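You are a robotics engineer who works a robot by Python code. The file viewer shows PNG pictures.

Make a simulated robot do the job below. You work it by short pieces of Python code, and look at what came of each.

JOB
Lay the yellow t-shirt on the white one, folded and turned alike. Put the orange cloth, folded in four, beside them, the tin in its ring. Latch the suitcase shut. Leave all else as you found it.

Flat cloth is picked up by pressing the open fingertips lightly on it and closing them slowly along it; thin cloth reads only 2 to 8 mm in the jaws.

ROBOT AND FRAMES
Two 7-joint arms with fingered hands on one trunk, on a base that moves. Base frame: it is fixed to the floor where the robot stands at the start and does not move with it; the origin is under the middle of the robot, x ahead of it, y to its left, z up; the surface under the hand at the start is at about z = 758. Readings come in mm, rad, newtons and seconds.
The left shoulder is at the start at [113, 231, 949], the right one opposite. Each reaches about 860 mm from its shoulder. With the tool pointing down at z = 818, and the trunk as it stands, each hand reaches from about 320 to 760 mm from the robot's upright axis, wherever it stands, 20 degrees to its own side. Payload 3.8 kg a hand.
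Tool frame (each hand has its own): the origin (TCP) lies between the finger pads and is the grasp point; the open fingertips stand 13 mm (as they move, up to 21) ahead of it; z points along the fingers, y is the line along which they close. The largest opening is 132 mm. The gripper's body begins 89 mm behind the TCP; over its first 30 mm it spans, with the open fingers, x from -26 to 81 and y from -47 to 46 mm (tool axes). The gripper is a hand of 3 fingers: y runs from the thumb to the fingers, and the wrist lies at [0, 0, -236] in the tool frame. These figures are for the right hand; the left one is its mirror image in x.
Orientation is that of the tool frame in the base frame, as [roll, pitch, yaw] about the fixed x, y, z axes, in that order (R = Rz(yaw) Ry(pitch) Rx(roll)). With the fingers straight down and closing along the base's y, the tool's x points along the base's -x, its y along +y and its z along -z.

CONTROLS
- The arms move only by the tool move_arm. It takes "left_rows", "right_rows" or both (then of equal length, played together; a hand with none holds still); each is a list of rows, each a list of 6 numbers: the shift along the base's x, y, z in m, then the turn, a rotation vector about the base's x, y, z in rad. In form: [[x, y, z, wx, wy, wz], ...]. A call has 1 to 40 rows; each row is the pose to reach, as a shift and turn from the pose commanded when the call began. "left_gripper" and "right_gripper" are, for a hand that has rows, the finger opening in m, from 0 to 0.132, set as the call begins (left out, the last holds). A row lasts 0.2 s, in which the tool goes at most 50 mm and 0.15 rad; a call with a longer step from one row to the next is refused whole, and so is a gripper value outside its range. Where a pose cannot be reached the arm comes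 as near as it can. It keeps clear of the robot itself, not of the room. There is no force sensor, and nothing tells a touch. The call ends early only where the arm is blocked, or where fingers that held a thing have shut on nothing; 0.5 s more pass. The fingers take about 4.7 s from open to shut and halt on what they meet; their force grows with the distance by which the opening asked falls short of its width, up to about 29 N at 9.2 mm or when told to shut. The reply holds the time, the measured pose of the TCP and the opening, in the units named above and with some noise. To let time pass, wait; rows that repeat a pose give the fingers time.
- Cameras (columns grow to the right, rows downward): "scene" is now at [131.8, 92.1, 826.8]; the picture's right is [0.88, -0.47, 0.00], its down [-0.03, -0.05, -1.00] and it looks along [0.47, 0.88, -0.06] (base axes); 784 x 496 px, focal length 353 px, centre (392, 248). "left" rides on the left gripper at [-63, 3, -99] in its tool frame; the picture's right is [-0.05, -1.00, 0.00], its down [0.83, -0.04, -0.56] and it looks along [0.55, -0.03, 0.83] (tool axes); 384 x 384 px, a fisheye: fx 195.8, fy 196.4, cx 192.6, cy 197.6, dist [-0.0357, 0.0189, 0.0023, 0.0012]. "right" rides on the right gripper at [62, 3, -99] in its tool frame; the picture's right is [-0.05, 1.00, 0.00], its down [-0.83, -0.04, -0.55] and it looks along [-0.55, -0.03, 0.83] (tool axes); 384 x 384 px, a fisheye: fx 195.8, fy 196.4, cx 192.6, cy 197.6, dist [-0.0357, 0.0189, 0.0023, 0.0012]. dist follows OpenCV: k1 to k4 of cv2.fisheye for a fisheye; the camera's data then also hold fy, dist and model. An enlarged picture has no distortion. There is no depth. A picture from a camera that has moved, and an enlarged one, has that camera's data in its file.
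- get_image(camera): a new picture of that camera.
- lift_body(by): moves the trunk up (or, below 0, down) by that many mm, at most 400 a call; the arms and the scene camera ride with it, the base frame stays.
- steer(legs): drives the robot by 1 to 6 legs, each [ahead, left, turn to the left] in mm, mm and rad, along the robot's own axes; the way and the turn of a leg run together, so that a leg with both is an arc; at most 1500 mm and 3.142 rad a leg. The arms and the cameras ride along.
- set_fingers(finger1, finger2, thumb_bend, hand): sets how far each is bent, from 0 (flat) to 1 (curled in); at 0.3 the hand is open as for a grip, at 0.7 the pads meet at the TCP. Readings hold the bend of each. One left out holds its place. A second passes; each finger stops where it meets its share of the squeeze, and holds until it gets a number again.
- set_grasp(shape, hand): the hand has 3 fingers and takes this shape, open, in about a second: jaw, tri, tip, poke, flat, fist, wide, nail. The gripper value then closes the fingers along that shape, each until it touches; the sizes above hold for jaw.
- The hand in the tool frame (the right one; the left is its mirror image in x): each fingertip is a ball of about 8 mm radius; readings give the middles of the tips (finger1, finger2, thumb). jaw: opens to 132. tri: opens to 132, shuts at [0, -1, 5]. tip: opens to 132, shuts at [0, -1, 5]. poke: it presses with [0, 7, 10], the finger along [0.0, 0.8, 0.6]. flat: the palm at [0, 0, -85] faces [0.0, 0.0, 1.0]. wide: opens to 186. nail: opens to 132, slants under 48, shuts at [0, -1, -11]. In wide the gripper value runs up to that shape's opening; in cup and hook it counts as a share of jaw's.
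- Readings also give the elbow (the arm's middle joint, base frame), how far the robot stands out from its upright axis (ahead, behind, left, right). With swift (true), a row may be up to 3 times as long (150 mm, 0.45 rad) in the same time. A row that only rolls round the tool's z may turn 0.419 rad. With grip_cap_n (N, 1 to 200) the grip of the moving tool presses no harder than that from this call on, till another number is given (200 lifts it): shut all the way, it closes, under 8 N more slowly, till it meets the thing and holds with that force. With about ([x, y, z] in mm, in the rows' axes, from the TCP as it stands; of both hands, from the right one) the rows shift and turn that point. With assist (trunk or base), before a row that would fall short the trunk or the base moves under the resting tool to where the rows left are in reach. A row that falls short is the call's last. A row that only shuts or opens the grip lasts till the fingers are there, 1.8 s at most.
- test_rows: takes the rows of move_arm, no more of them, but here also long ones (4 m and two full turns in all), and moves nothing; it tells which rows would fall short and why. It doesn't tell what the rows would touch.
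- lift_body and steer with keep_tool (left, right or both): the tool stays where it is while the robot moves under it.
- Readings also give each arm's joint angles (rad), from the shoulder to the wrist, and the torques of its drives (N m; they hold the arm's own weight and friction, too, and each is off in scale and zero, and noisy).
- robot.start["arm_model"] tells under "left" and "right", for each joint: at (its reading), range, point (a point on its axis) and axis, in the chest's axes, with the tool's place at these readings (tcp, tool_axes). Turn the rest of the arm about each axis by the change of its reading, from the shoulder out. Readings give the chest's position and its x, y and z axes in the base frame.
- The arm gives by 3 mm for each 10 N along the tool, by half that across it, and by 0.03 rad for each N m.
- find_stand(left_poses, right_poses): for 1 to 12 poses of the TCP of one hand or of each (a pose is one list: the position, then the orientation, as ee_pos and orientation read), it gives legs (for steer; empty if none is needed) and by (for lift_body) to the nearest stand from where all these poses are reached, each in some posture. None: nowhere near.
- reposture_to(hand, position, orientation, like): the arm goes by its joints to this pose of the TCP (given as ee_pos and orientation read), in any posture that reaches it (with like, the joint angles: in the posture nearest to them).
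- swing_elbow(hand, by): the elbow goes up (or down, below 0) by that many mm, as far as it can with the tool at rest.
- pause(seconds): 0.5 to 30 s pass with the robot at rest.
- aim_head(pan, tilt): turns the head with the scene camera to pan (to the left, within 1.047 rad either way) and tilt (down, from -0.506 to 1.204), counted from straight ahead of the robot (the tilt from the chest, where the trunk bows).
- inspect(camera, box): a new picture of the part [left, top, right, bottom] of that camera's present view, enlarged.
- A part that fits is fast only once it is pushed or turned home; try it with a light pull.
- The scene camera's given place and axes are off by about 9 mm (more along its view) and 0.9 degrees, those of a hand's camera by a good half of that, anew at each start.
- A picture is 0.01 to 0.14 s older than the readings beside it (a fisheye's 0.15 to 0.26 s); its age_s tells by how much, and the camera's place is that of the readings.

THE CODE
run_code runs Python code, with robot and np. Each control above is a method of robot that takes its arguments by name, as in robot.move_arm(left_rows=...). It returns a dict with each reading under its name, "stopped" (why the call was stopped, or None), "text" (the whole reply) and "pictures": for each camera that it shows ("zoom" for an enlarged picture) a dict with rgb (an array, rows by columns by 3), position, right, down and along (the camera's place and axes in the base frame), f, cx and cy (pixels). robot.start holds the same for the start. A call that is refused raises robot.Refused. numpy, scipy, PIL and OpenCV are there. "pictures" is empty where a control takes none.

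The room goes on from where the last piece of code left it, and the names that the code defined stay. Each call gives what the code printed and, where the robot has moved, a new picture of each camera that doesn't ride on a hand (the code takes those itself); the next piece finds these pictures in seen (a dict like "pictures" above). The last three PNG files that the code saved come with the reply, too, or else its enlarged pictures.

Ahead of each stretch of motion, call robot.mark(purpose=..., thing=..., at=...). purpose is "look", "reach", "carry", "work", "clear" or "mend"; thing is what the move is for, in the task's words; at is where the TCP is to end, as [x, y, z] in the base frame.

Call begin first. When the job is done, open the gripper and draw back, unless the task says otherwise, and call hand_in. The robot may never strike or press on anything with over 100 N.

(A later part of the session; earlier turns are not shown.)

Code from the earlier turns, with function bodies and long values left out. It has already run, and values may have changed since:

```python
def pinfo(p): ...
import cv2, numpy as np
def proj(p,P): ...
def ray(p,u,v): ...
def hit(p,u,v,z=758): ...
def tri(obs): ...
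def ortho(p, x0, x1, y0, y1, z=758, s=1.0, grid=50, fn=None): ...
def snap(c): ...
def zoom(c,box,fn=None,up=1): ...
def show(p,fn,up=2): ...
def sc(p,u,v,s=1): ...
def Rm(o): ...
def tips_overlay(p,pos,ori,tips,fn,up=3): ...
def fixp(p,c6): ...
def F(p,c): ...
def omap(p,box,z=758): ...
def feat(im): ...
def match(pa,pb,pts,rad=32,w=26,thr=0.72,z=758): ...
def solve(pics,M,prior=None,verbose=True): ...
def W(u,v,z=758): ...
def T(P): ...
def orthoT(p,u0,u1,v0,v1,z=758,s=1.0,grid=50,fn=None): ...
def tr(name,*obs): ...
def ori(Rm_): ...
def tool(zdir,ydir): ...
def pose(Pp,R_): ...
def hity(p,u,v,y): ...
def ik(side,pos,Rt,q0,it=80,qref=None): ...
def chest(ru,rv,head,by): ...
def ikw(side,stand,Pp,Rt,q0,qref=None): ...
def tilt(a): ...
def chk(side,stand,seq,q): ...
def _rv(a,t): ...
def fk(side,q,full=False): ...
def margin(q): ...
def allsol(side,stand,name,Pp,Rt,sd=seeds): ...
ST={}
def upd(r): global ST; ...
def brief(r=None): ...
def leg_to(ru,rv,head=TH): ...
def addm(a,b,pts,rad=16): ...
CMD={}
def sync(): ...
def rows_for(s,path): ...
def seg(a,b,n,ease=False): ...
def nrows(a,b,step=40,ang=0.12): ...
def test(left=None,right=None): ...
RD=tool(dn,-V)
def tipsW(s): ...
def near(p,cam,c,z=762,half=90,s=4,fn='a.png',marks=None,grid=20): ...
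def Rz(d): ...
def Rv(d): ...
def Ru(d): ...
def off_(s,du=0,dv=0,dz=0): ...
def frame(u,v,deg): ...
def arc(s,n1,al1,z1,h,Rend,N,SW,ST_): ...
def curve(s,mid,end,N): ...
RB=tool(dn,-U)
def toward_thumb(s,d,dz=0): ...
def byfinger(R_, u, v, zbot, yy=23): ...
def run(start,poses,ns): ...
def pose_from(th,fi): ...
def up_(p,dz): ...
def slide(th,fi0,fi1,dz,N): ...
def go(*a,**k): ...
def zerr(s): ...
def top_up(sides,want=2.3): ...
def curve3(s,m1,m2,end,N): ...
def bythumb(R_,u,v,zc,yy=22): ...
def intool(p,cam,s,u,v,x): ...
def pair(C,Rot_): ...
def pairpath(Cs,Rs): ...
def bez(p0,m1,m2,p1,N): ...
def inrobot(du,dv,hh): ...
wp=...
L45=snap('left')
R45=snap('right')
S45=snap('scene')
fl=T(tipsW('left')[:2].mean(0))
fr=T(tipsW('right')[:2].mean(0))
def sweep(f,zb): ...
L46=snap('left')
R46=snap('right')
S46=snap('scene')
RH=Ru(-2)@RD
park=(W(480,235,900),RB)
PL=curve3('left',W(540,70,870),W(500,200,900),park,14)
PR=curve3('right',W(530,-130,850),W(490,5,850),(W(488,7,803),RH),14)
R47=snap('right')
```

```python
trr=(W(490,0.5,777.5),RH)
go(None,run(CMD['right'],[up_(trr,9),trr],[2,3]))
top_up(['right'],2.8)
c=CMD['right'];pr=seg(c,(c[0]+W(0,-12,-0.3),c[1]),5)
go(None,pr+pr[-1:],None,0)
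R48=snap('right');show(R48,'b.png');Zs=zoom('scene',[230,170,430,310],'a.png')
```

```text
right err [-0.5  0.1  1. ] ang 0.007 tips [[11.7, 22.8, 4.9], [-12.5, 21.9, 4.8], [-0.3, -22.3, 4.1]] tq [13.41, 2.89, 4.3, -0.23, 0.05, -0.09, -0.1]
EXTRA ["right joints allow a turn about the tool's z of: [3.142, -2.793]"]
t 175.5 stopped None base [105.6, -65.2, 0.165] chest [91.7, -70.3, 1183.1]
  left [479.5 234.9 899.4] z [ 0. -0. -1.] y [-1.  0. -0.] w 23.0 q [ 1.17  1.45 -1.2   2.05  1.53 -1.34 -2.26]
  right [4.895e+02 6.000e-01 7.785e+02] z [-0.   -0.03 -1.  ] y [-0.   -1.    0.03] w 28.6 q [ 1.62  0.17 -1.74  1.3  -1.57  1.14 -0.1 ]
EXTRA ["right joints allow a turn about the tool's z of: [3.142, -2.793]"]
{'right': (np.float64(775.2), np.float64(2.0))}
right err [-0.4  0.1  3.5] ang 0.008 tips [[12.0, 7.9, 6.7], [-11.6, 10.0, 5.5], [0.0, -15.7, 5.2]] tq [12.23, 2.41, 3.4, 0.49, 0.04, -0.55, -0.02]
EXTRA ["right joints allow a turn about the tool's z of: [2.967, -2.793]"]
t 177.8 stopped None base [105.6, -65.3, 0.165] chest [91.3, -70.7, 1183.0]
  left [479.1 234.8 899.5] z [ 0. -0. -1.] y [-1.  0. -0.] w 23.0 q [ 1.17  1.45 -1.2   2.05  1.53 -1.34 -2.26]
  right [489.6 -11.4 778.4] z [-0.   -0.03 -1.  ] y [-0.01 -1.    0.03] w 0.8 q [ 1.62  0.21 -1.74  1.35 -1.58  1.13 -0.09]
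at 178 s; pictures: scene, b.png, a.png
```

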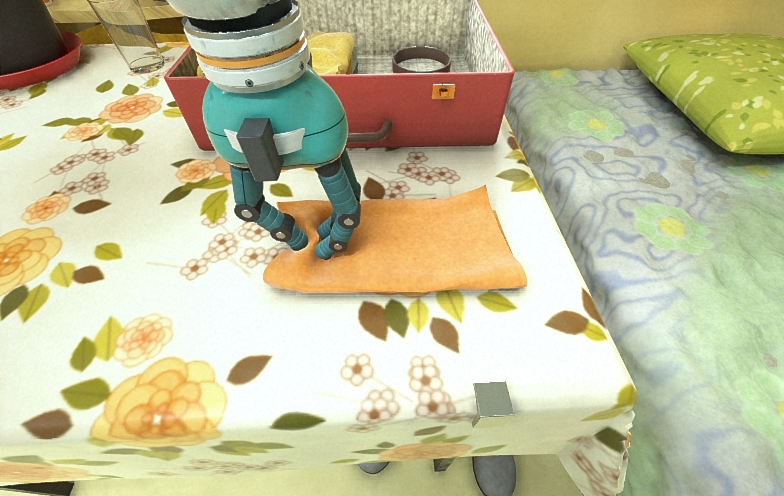

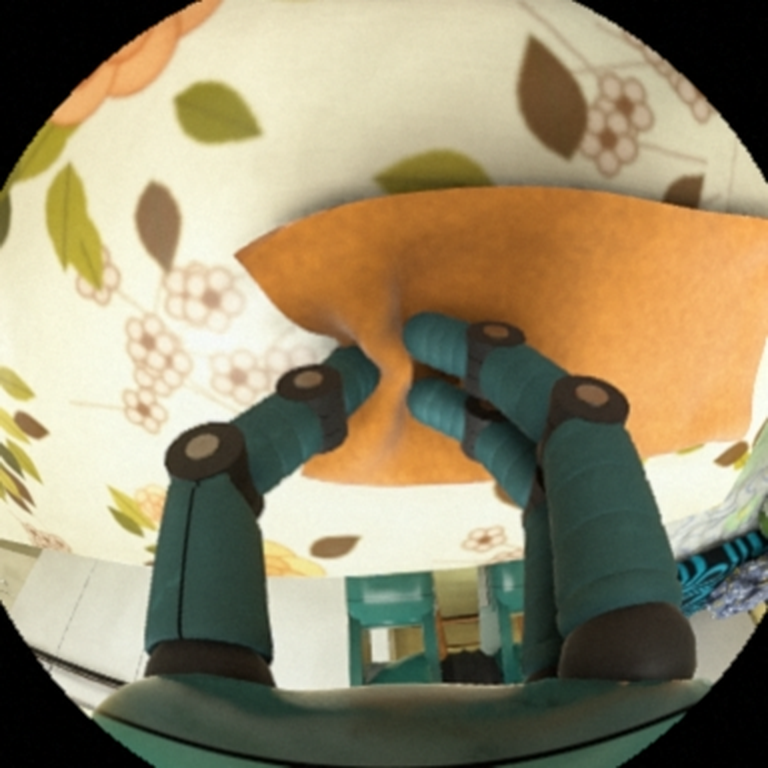

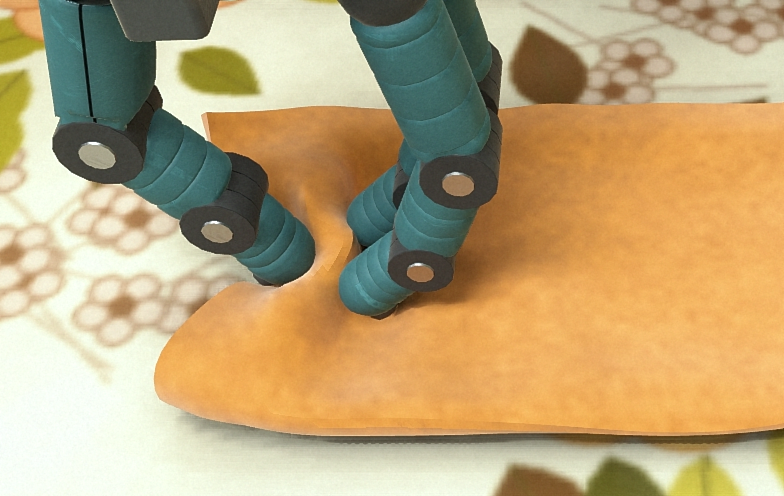

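```python
robot.mark(purpose="work",thing="orange cloth",at=W(490,-143,797).tolist())
PRF=[];N=16
for i in range(1,N+1):
    t=i/N; k=(1-np.cos(np.pi*t))/2
    PRF.append((W(490,-12+(-142+12)*k,775+(797-775)*k+52*np.sin(np.pi*t)),Ru(-2+40*min(1,t*1.2))@RD))
test(None,PRF);go(None,PRF[:9])
R49=snap('right');show(R49,'b.png');Zs=zoom('scene',[320,130,580,320],'a.png')
```

```text
every row is in reach
right fingertips at the last pose, as now bent (base frame): [[519.0, -54.0, 787.0], [496.0, -60.0, 786.0], [504.0, -39.0, 802.0]]
right err [-0.3  0.2  0.9] ang 0.005 tips [[12.1, 4.3, 3.9], [-11.7, 4.8, 4.3], [0.6, -10.9, 4.2]] tq [13.64, 4.03, 5.95, 0.58, 0.08, -0.3, -0.13]
EXTRA ["right joints allow a turn about the tool's z of: [3.316, -2.618]"]
t 180.1 stopped None base [105.6, -65.3, 0.165] chest [91.7, -70.3, 1183.1]
  left [479.6 235.1 900. ] z [ 0. -0. -1.] y [-1.  0. -0.] w 23.0 q [ 1.17  1.45 -1.2   2.05  1.53 -1.34 -2.26]
  right [489.7 -89.5 840. ] z [-0.    0.43 -0.9 ] y [-0.   -0.9  -0.43] w 1.1 q [ 1.5   0.79 -1.64  1.86 -1.61  0.74 -0.24]
at 180 s; pictures: scene, b.png, a.png
```

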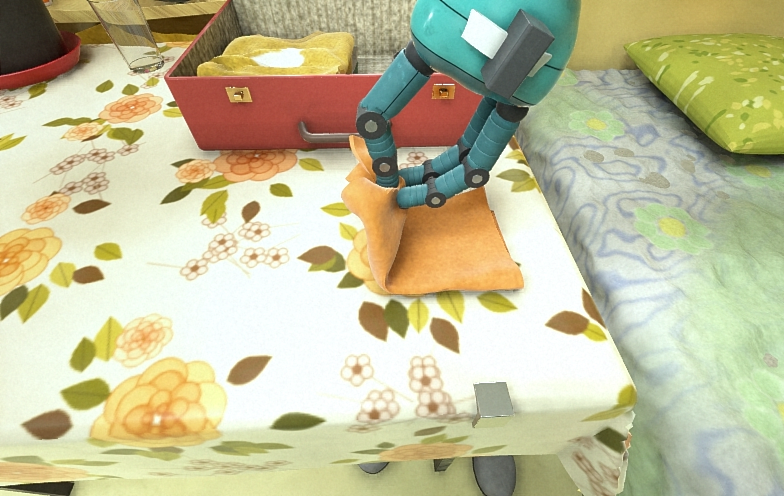

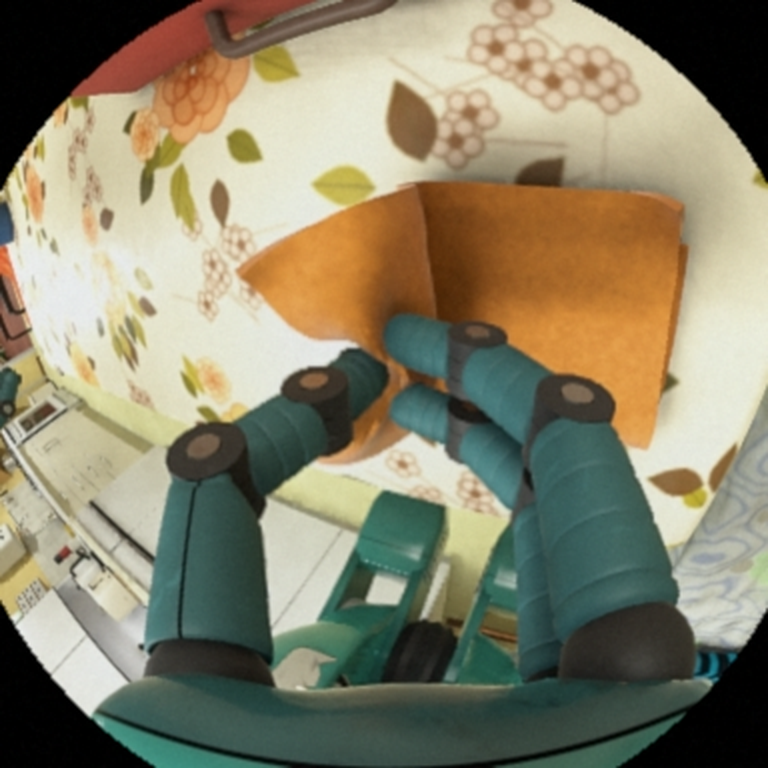

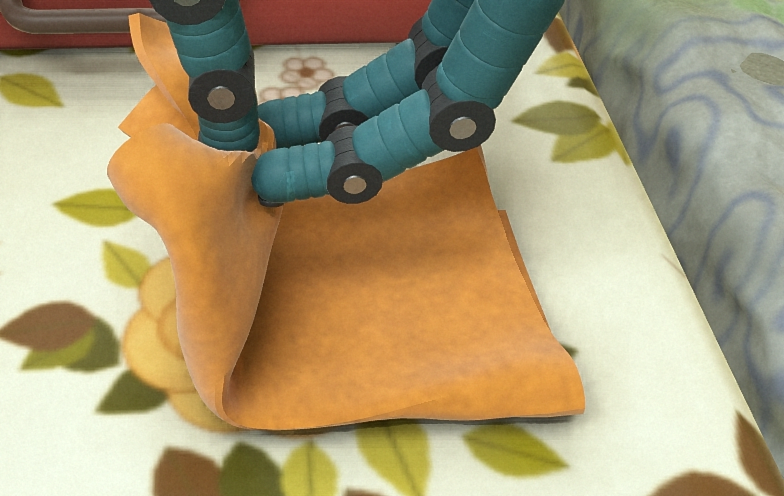

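```python
go(None,[(p+W(0,3*(i+1)/7,0),R_) for i,(p,R_) in enumerate(PRF[9:])])
R50=snap('right');show(R50,'b.png');S50=snap('scene');Zs=zoom('scene',[350,160,590,320],'a.png')
orthoT(F(R50,'right'),400,600,-240,-20,z=766,s=4,fn='c.png',grid=20)
print(T(hit(F(S50,'scene'),392,283,770)))
```

```text
right err [-0.3  0.1  0.3] ang 0.004 tips [[12.1, 4.3, 3.9], [-11.7, 4.8, 2.6], [0.6, -10.9, 4.2]] tq [12.77, 4.45, 5.22, 1.98, 0.06, -0.38, -0.04]
EXTRA ["right joints allow a turn about the tool's z of: [5.76, -2.269]"]
t 182.1 stopped None base [105.6, -65.3, 0.165] chest [91.3, -70.4, 1183.2]
  left [479.4 235.  899.8] z [ 0. -0. -1.] y [-1.  0. -0.] w 23.0 q [ 1.17  1.45 -1.2   2.05  1.53 -1.34 -2.26]
  right [ 489.7 -138.9  797.3] z [-0.    0.62 -0.79] y [-0.   -0.79 -0.62] w 1.4 q [ 1.24  0.96 -1.58  1.81 -1.41  0.52 -0.72]
[446. -82. 770.]
at 182 s; pictures: scene, b.png, a.png, c.png
```

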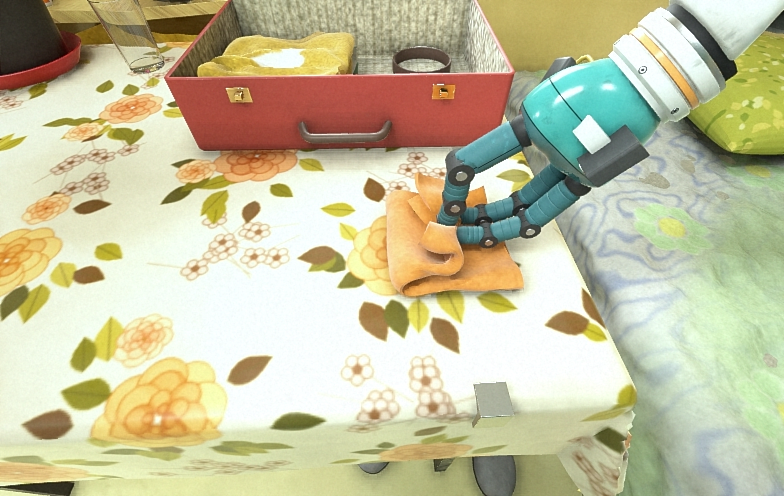

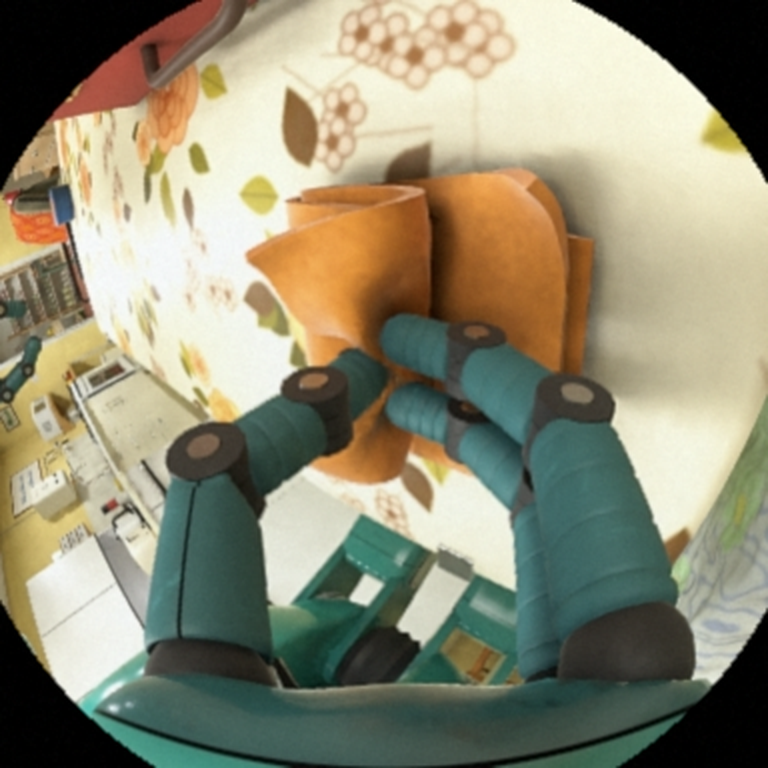

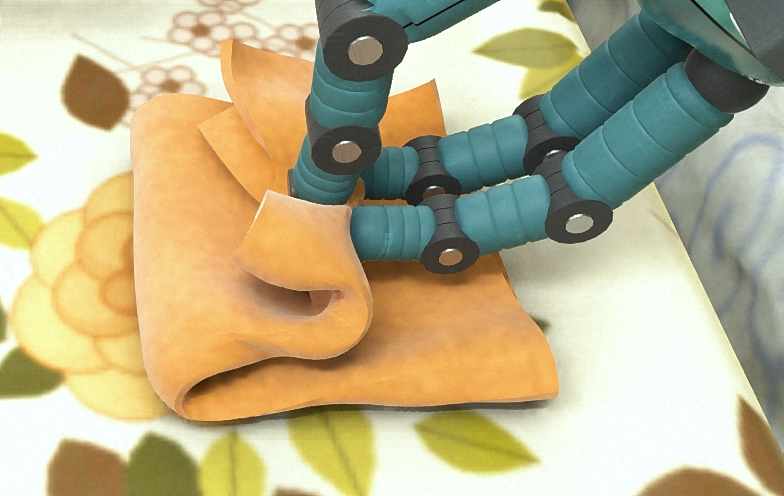

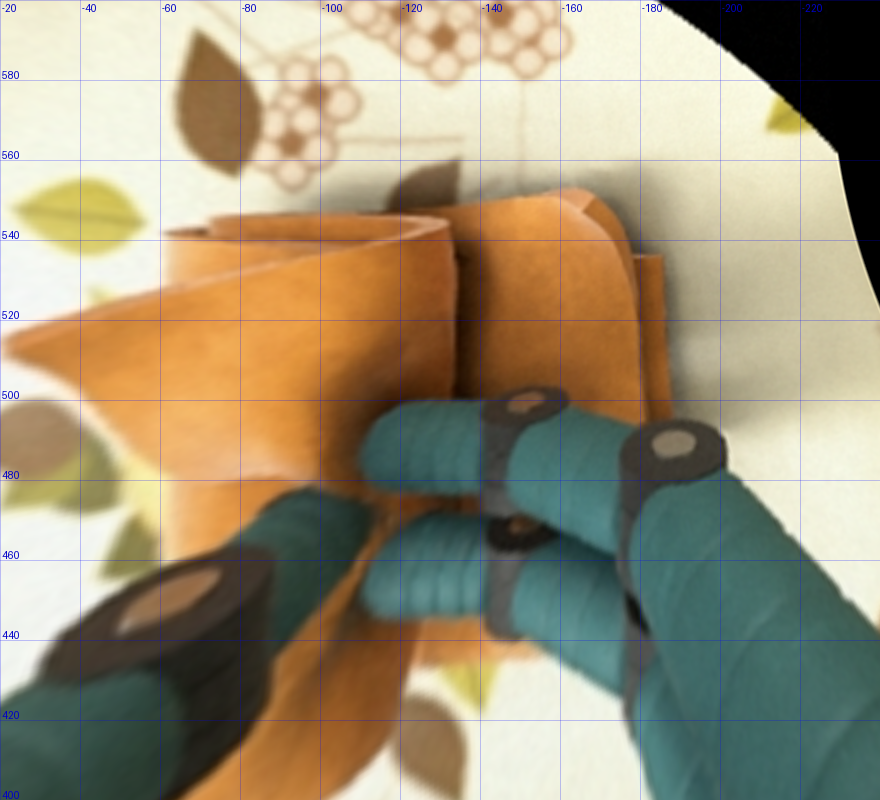

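```python
p=snap('scene'); show(p,'a.png')
q=snap('right'); show(q,'b.png')
orthoT(F(p,'scene'),380,640,-260,40,z=762,s=3,fn='c.png')
```

```text
at 182 s; pictures: a.png, b.png, c.png
```

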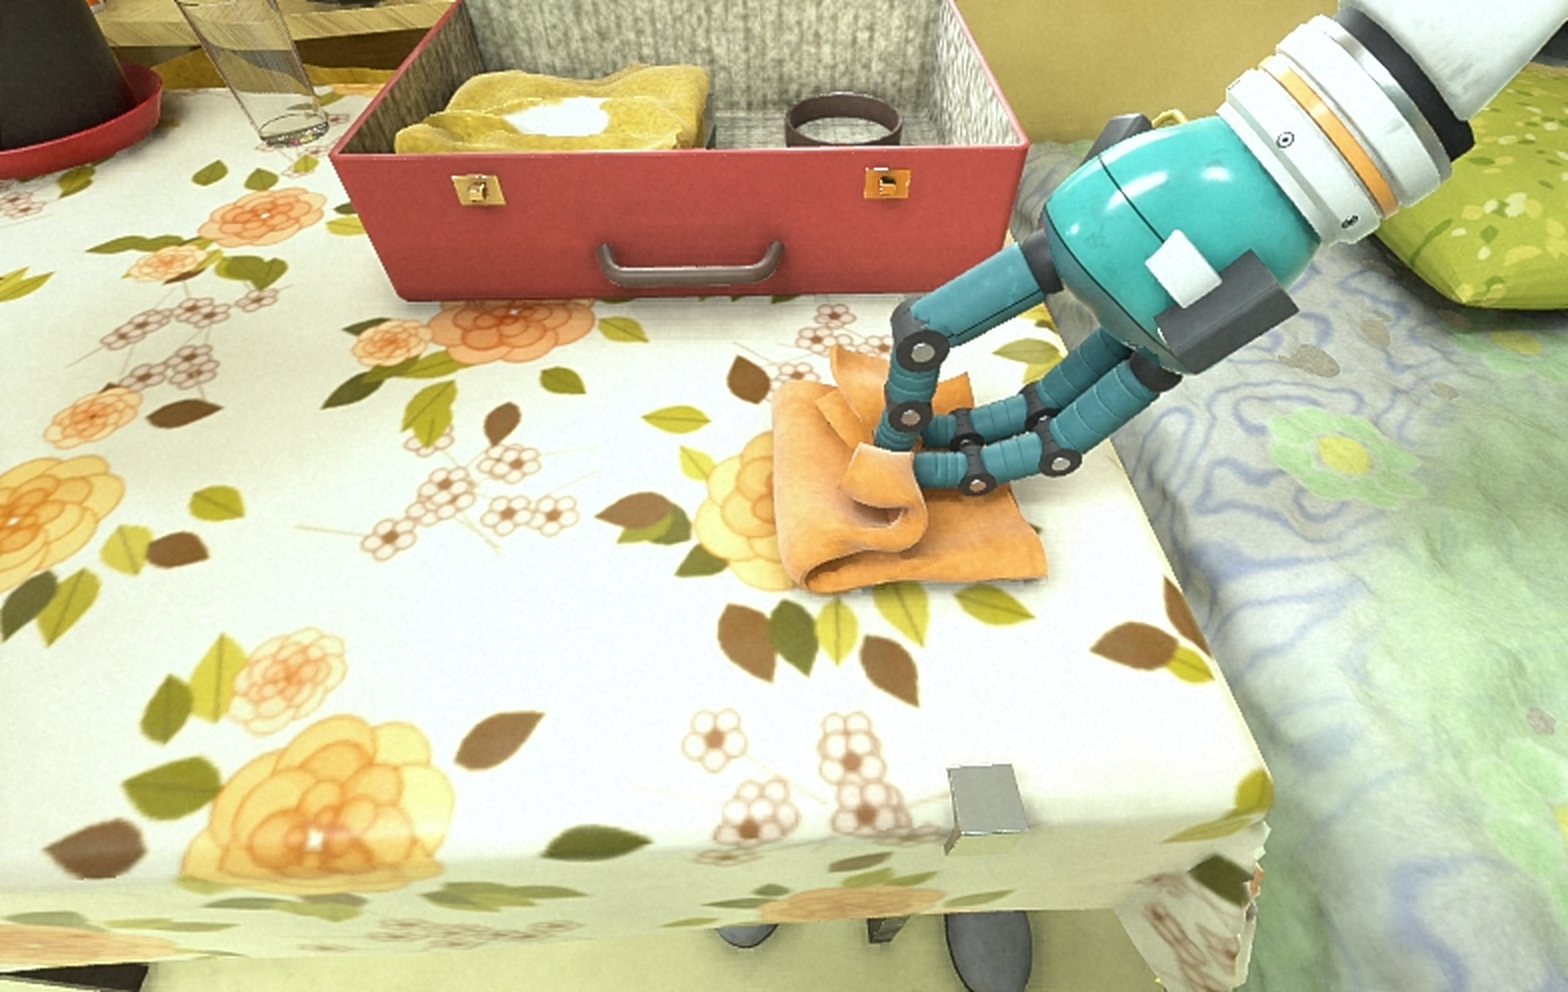

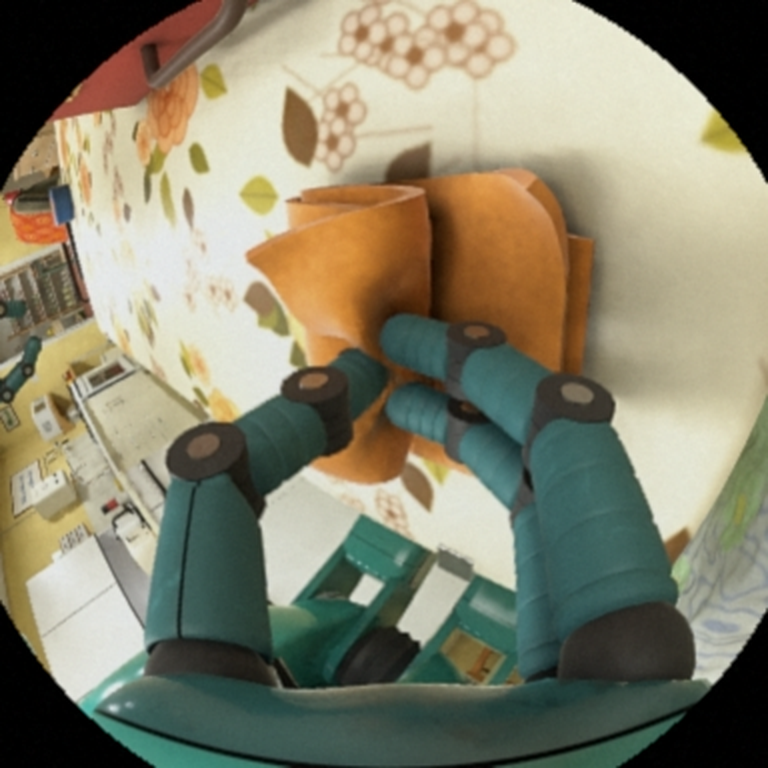

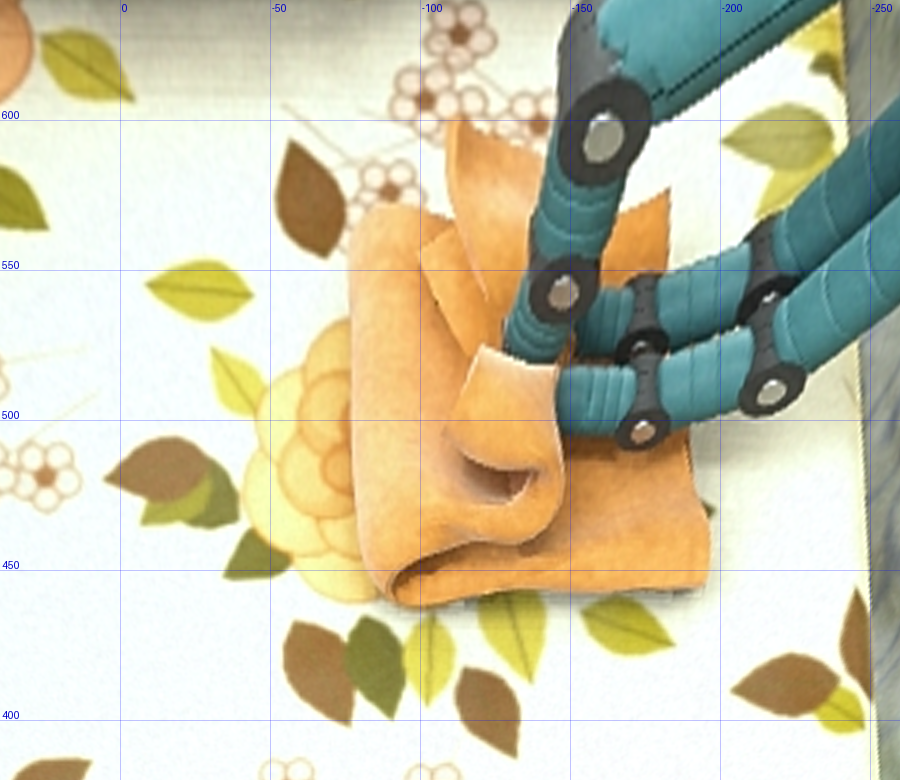

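```python
zoom('scene',[370,160,540,310],'a.png')
zoom('right',[100,60,320,280],'b.png')
brief(); print([T(t) for t in tipsW('right')])
print(ST.keys())
```

```text
t 182.1 stopped None base [105.6, -65.3, 0.165] chest [91.3, -70.4, 1183.2]
  left [479.4 235.  899.8] z [ 0. -0. -1.] y [-1.  0. -0.] w 23.0 q [ 1.17  1.45 -1.2   2.05  1.53 -1.34 -2.26]
  right [ 489.7 -138.9  797.3] z [-0.    0.62 -0.79] y [-0.   -0.79 -0.62] w 1.4 q [ 1.24  0.96 -1.58  1.81 -1.41  0.52 -0.72]
[array([ 501.8, -139.9,  791.6]), array([ 478. , -141.1,  792.3]), array([ 490.3, -127.8,  800.7])]
dict_keys(['stopped', 'text', 'time', 'left_ee_pos', 'left_orientation', 'left_grip_width', 'left_shape', 'left_bend', 'left_fingertips', 'left_joint angles', 'left_joint torques', 'left_elbow', 'right_ee_pos', 'right_orientation', 'right_grip_width', 'right_shape', 'right_bend', 'right_fingertips', 'right_joint angles', 'right_joint torques', 'right_elbow', "right joints allow a turn about the tool's z of", 'trunk travel left (down, up)', 'robot x, y, heading', 'stands out', 'chest position', 'chest axes', 'head pan, tilt', 'pictures'])
at 182 s; pictures: a.png, b.png
```

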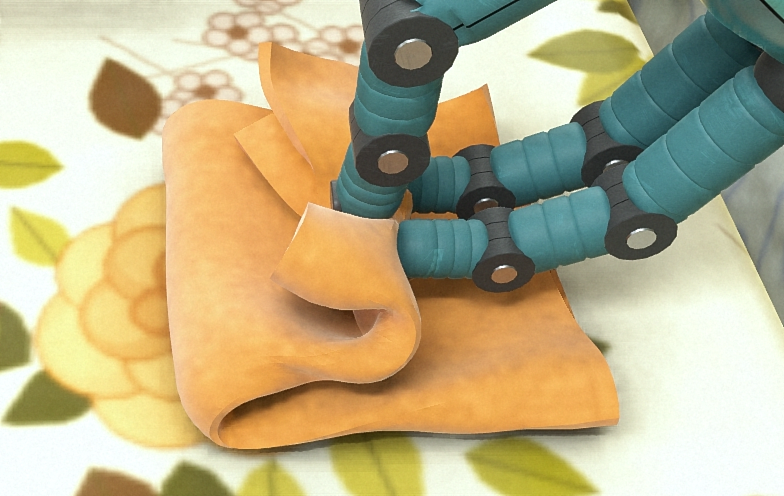

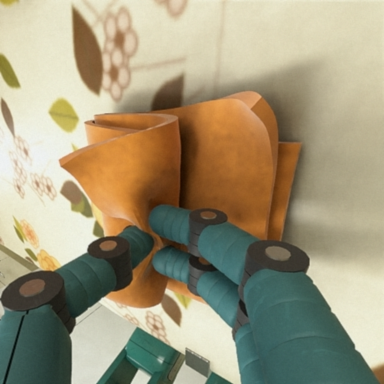

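```python
s='right'
a=byfinger(Ru(30)@RD,490,-152,785,yy=14)
b=byfinger(Ru(16)@RD,490,-178,785,yy=23)
c=byfinger(Ru(6)@RD,490,-228,785,yy=23)
d=(W(490,-212,850),Ru(0)@RD)
path=run(CMD[s],[a,b,c,d],[2,3,5,3])
for p_ in path: print(T(p_[0]), T(p_[0]+p_[1]@np.array([0,-23,4.])))
test(right=path)
robot.mark(purpose='clear',thing='orange cloth',at=[float(x) for x in d[0]])
r=go(None,path,None,30)
p=snap('scene'); orthoT(F(p,'scene'),400,600,-240,-20,z=768,s=4,fn='c.png')
zoom('scene',[370,160,560,320],'a.png')
q=snap('right'); show(q,'b.png')
```

```text
[ 490.  -140.7  800.7] [ 490.  -119.4  810.2]
[ 490.  -142.4  804.3] [ 490.  -120.5  812.4]
[ 490.  -147.3  804.3] [ 490.  -124.8  810.5]
[ 490.  -152.3  804.2] [ 490.  -129.4  808.6]
[ 490.  -157.3  804.1] [ 490.  -134.1  806.6]
[ 490.  -166.9  803.4] [ 490.  -143.7  805.1]
[ 490.  -176.6  802.6] [ 490.  -153.3  803.5]
[ 490.  -186.3  801.9] [ 490.  -163.   801.9]
[ 490.  -196.   801.1] [ 490.  -172.6  800.4]
[ 490.  -205.6  800.4] [ 490.  -182.4  798.8]
[ 490.  -207.8  816.9] [ 490.  -184.5  814.5]
[ 490.  -209.9  833.5] [ 490.  -186.8  830.3]
[ 490. -212.  850.] [ 490. -189.  846.]
every row is in reach
right fingertips at the last pose, as now bent (base frame): [[532.0, -125.0, 846.0], [508.0, -130.0, 847.0], [517.0, -112.0, 846.0]]
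right err [-0.1 -0.1  0.3] ang 0.007 tips [[12.3, 22.8, 6.4], [-12.0, 23.0, 5.2], [0.5, -24.3, 4.2]] tq [13.69, 3.55, 5.17, -0.19, 0.04, 0.02, -0.12]
EXTRA ["right joints allow a turn about the tool's z of: [3.142, -2.793]"]
t 185.1 stopped None base [105.6, -65.2, 0.165] chest [92.2, -70.3, 1182.7]
  left [479.5 235.  899.7] z [ 0. -0. -1.] y [-1.  0. -0.] w 23.0 q [ 1.17  1.46 -1.2   2.05  1.53 -1.34 -2.26]
  right [ 489.9 -212.1  850.3] z [ 0.    0.01 -1.  ] y [ 0.   -1.   -0.01] w 28.6 q [ 1.66  0.89 -1.77  1.94 -1.62  1.08 -0.2 ]
at 185 s; pictures: scene, c.png, a.png, b.png
```

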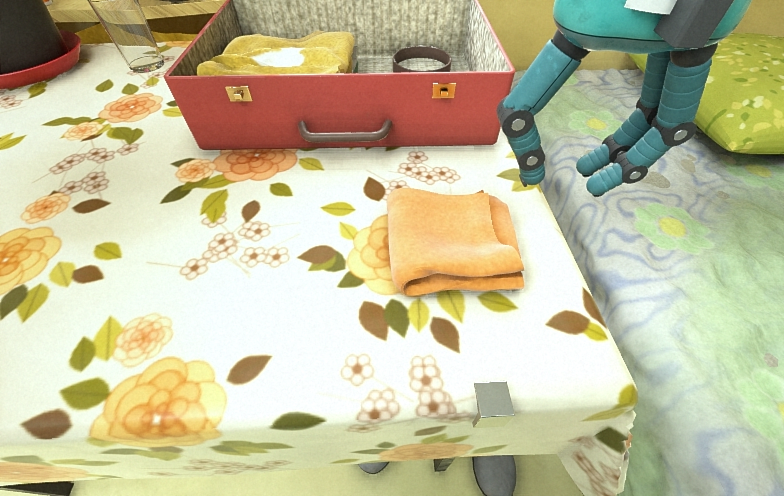

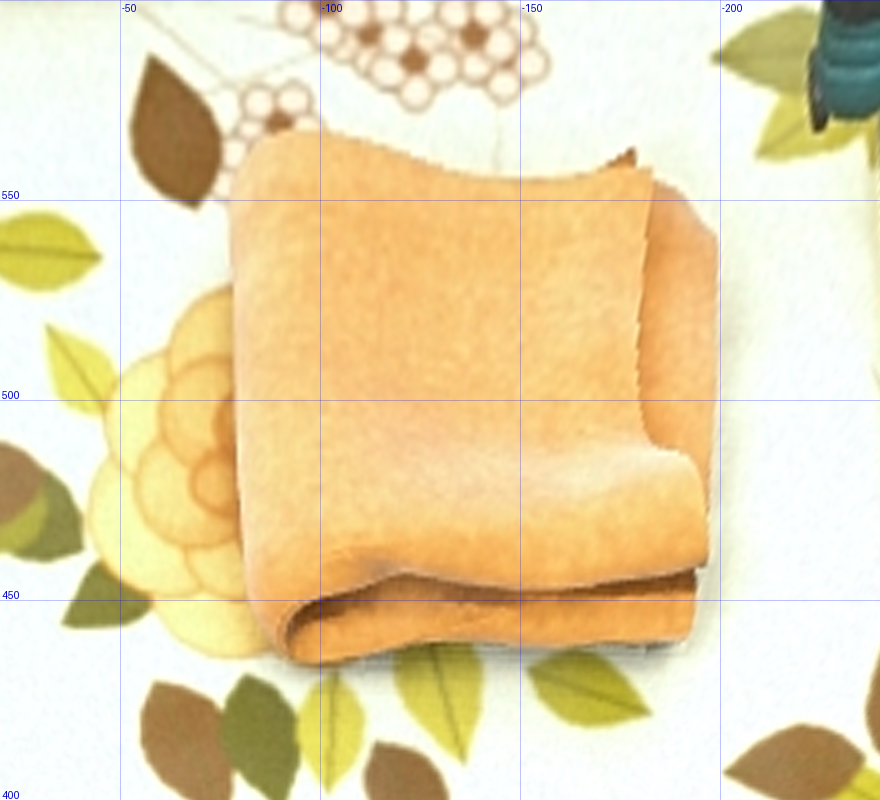

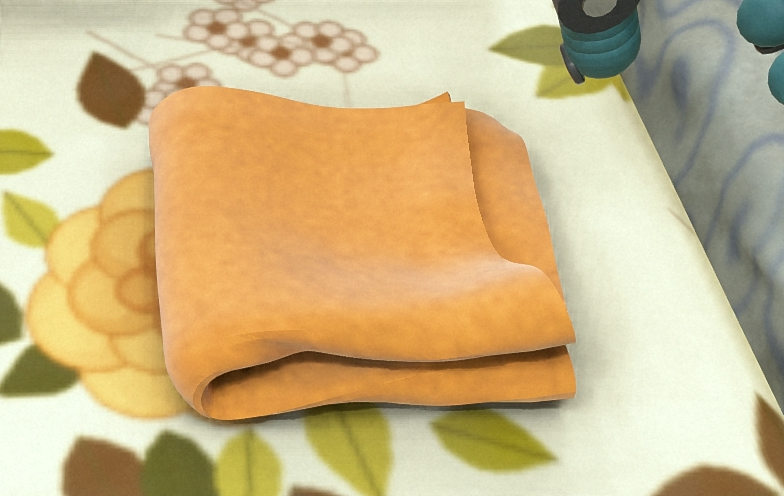

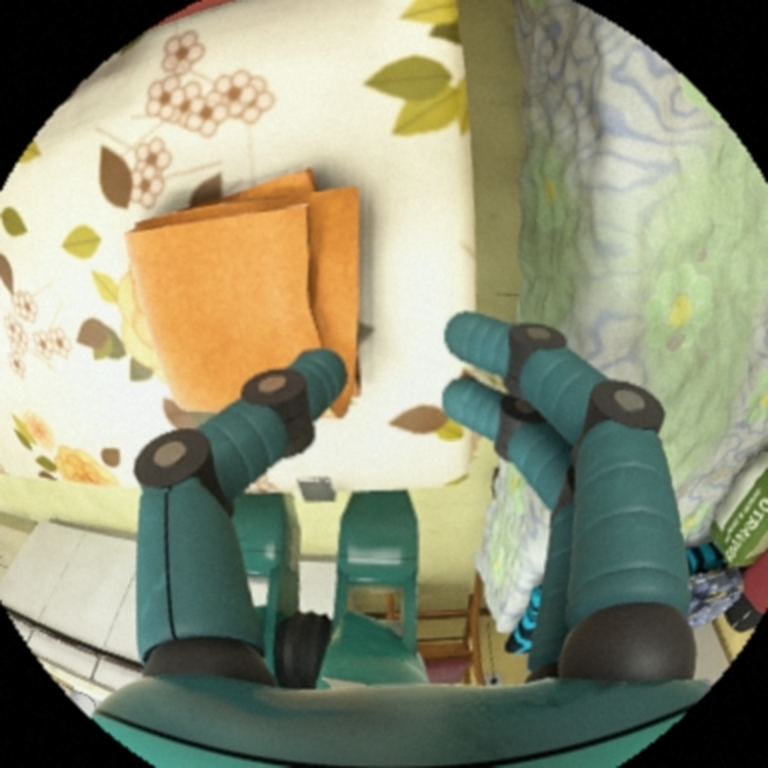

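```python
zoom('right',[40,60,220,240],'b.png',2)
pS_cloth=p; qR_cloth=q
robot.mark(purpose='look',thing='suitcase',at=[float(x) for x in CMD['right'][0]])
r=upd(robot.aim_head(pan=0.0,tilt=0.5))
pA=snap('scene'); show(pA,'a.png')
print(T(F(pA,'scene')['position']))
zA=zoom('scene',[290,150,560,360],'c.png',2)
```

```text
[ 302.2  -82.3 1053.2]
at 186 s; pictures: scene, b.png, a.png, c.png
```

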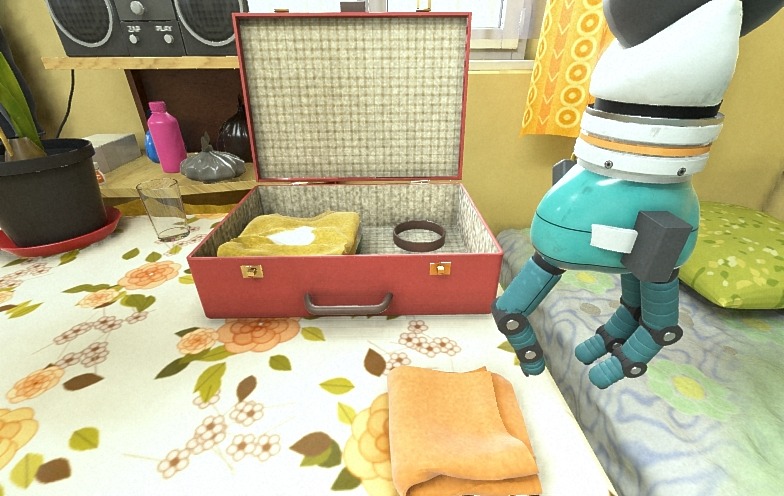

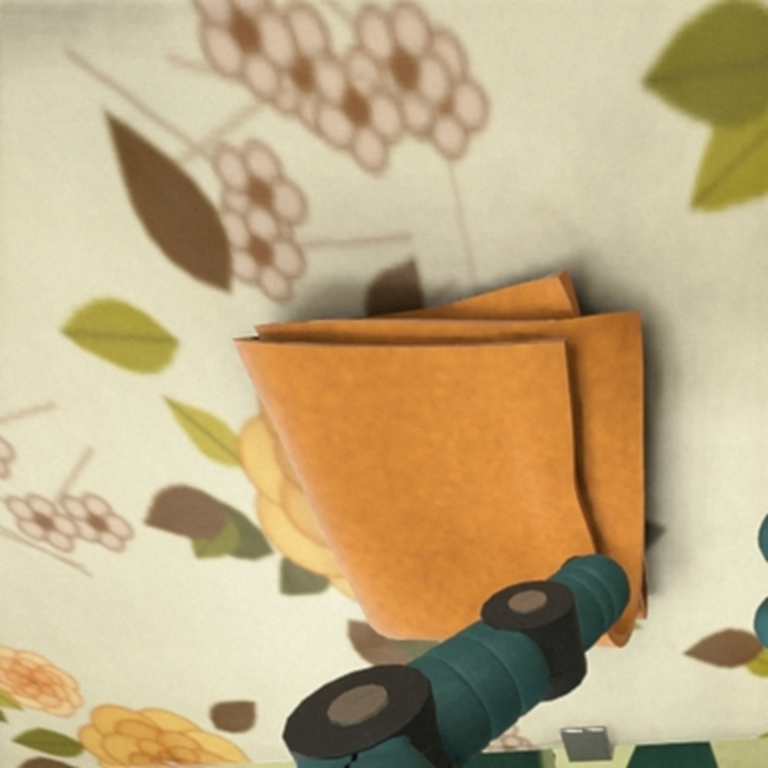

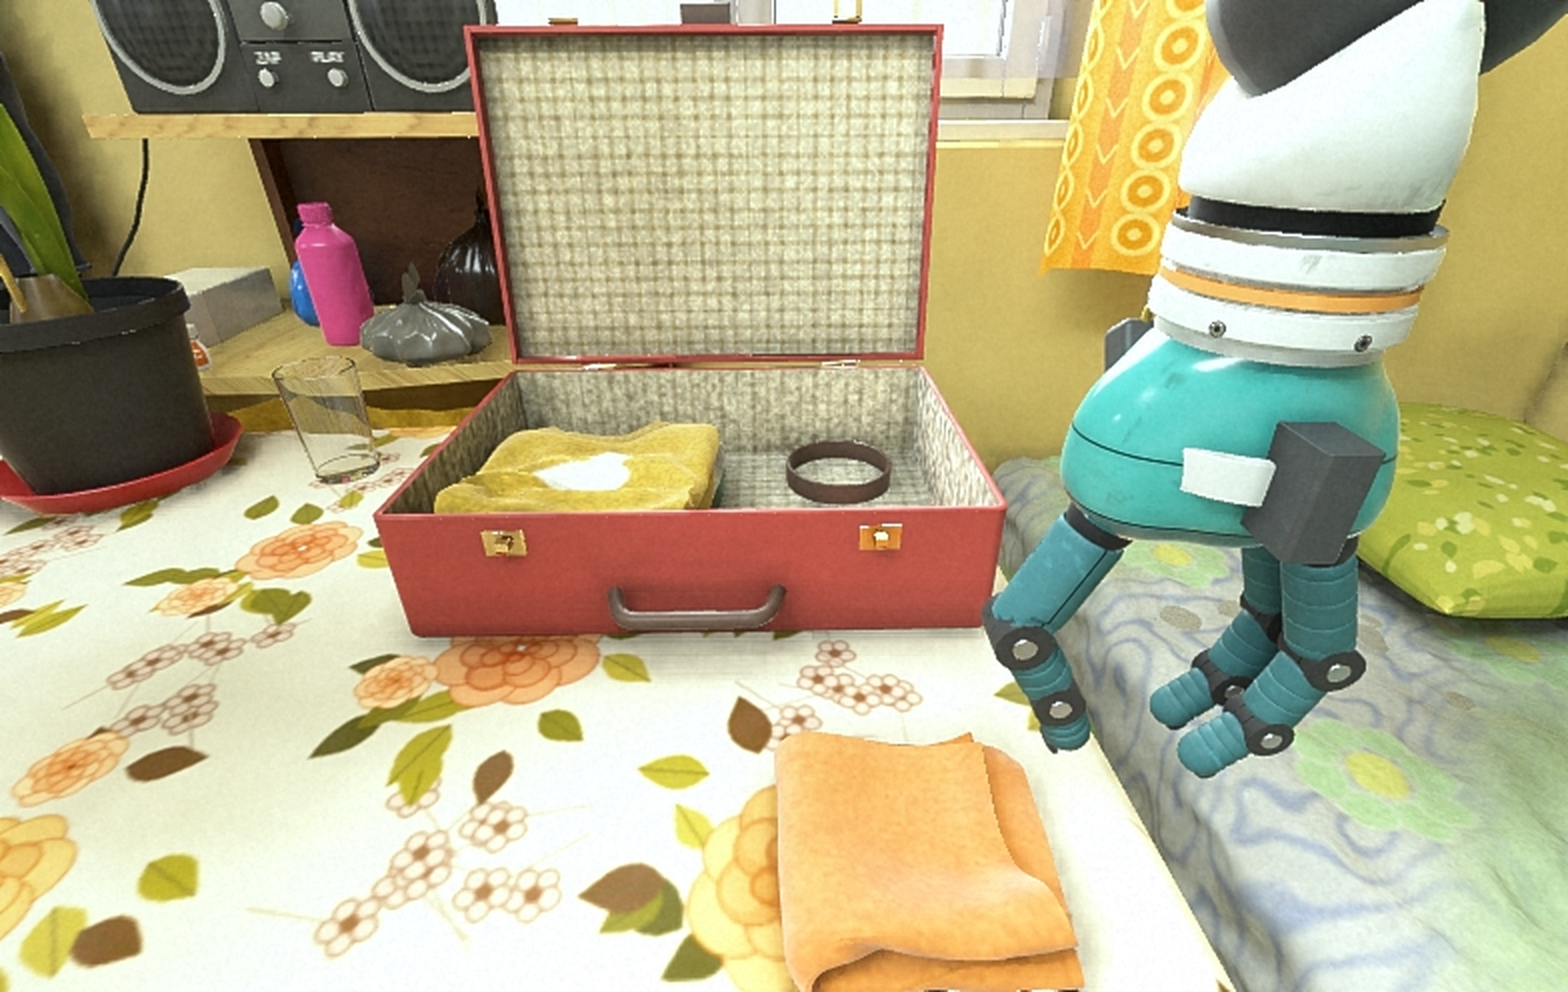

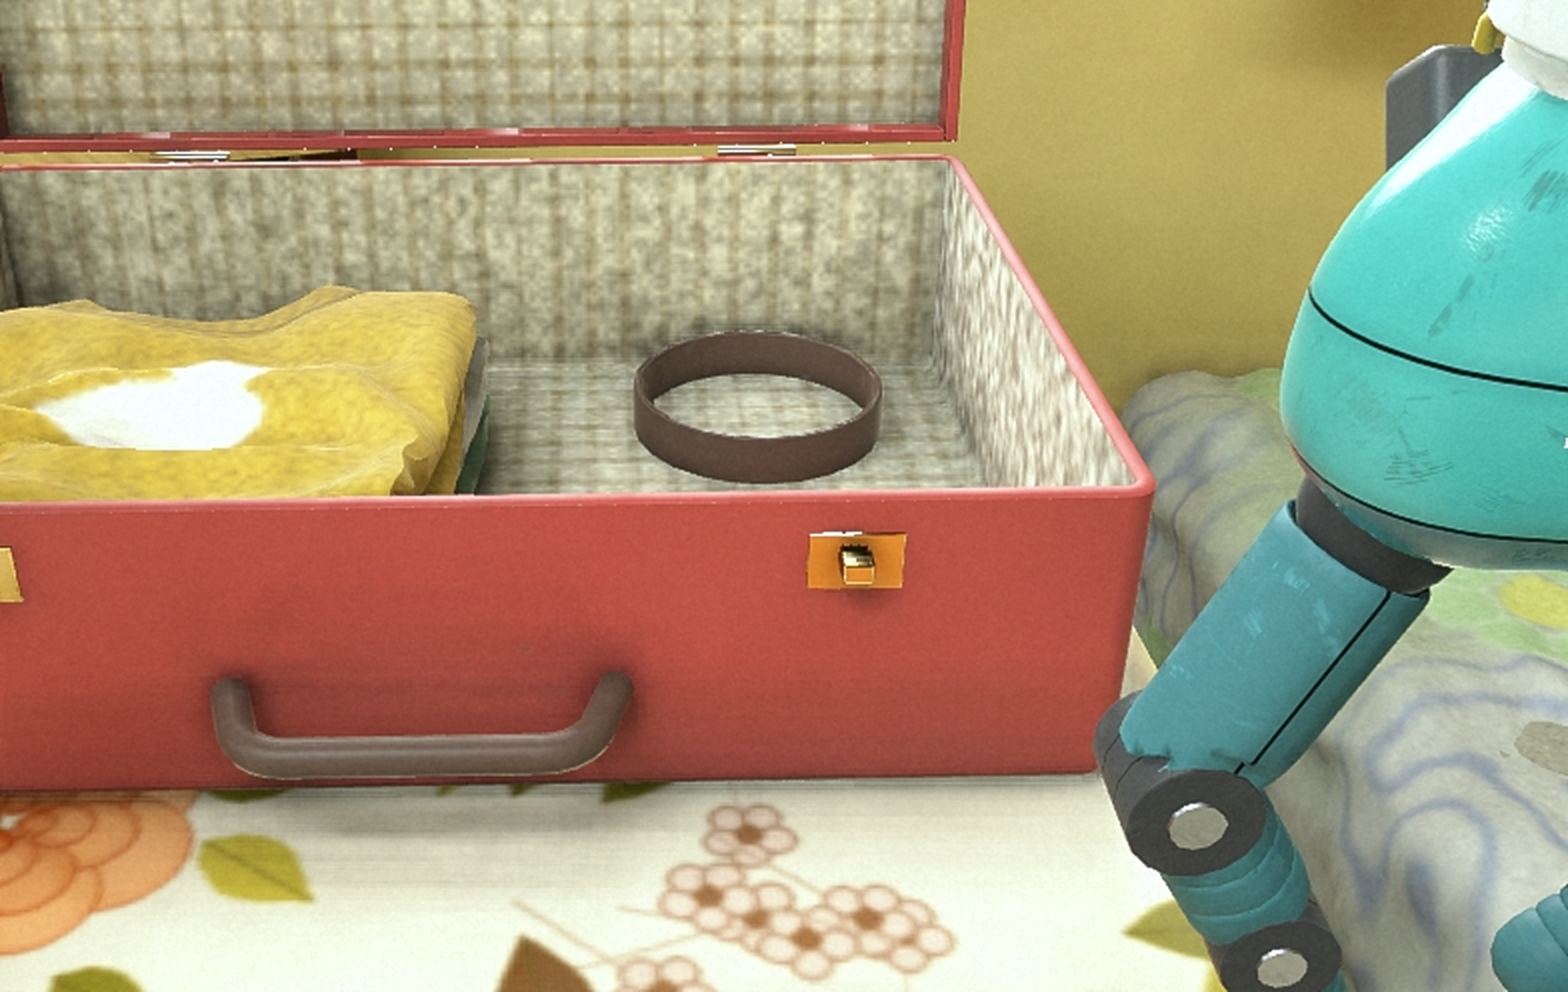

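```python
zf=F(zA,'scene')
def hT(p,x,y,z): return T(hit(p,x/2,y/2,z))
print('ring bottom near',hT(zf,760,483,762),'inner far bottom',hT(zf,757,373,762))
for z in (778,780,782,784):
    print(z,'top near',hT(zf,760,437,z),'top far',hT(zf,757,329,z),'L',hT(zf,634,381,z),'R',hT(zf,882,383,z))
print('rim FR',hT(zf,1150,488,845),'rim BR',hT(zf,955,157,845),'floor BR',hT(zf,932,360,762),'bottom FR',hT(zf,1095,773,758),'bottom',hT(zf,200,790,758))
print('pile',hT(zf,490,420,775),hT(zf,478,490,775))
# cloth: triangulate corners
sc=F(pS_cloth,'scene'); rc=F(qR_cloth,'right')
orthoT(rc,400,600,-240,-20,z=772,s=4,fn='a.png')
orthoT(sc,400,600,-240,-20,z=772,s=4,fn='b.png')
tr('top far-right corner',(sc,489,193),(rc,307/2,205/2))
tr('far-left top',(sc,392,190),(rc,130/2,232/2))
```

```text
ring bottom near [ 807.8 -129.4  762. ] inner far bottom [ 895.1 -134.8  762. ]
778 top near [ 812.1 -129.2  778. ] top far [ 901.8 -134.8  778. ] L [856.8 -85.8 778. ] R [ 853.1 -177.4  778. ]
780 top near [ 808.4 -128.9  780. ] top far [ 897.5 -134.4  780. ] L [852.8 -85.8 780. ] R [ 849.1 -176.7  780. ]
782 top near [ 804.7 -128.5  782. ] top far [ 893.1 -134.1  782. ] L [848.7 -85.8 782. ] R [ 845.1 -176.   782. ]
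784 top near [ 801.  -128.2  784. ] top far [ 888.8 -133.7  784. ] L [844.7 -85.8 784. ] R [ 841.1 -175.3  784. ]
rim FR [ 659.3 -212.4  845. ] rim BR [ 910.1 -208.6  845. ] floor BR [ 905.3 -205.8  762. ] bottom FR [ 655.2 -209.   758. ] bottom [652.   33.2 758. ]
pile [832.5 -33.9 775. ] [782.5 -33.2 775. ]
top far-right corner [ 539.6 -179.   783.7] [1.1 1.1]
far-left top [544.3 -85.1 782.7] [2.9 2.9]
at 186 s; pictures: a.png, b.png
```

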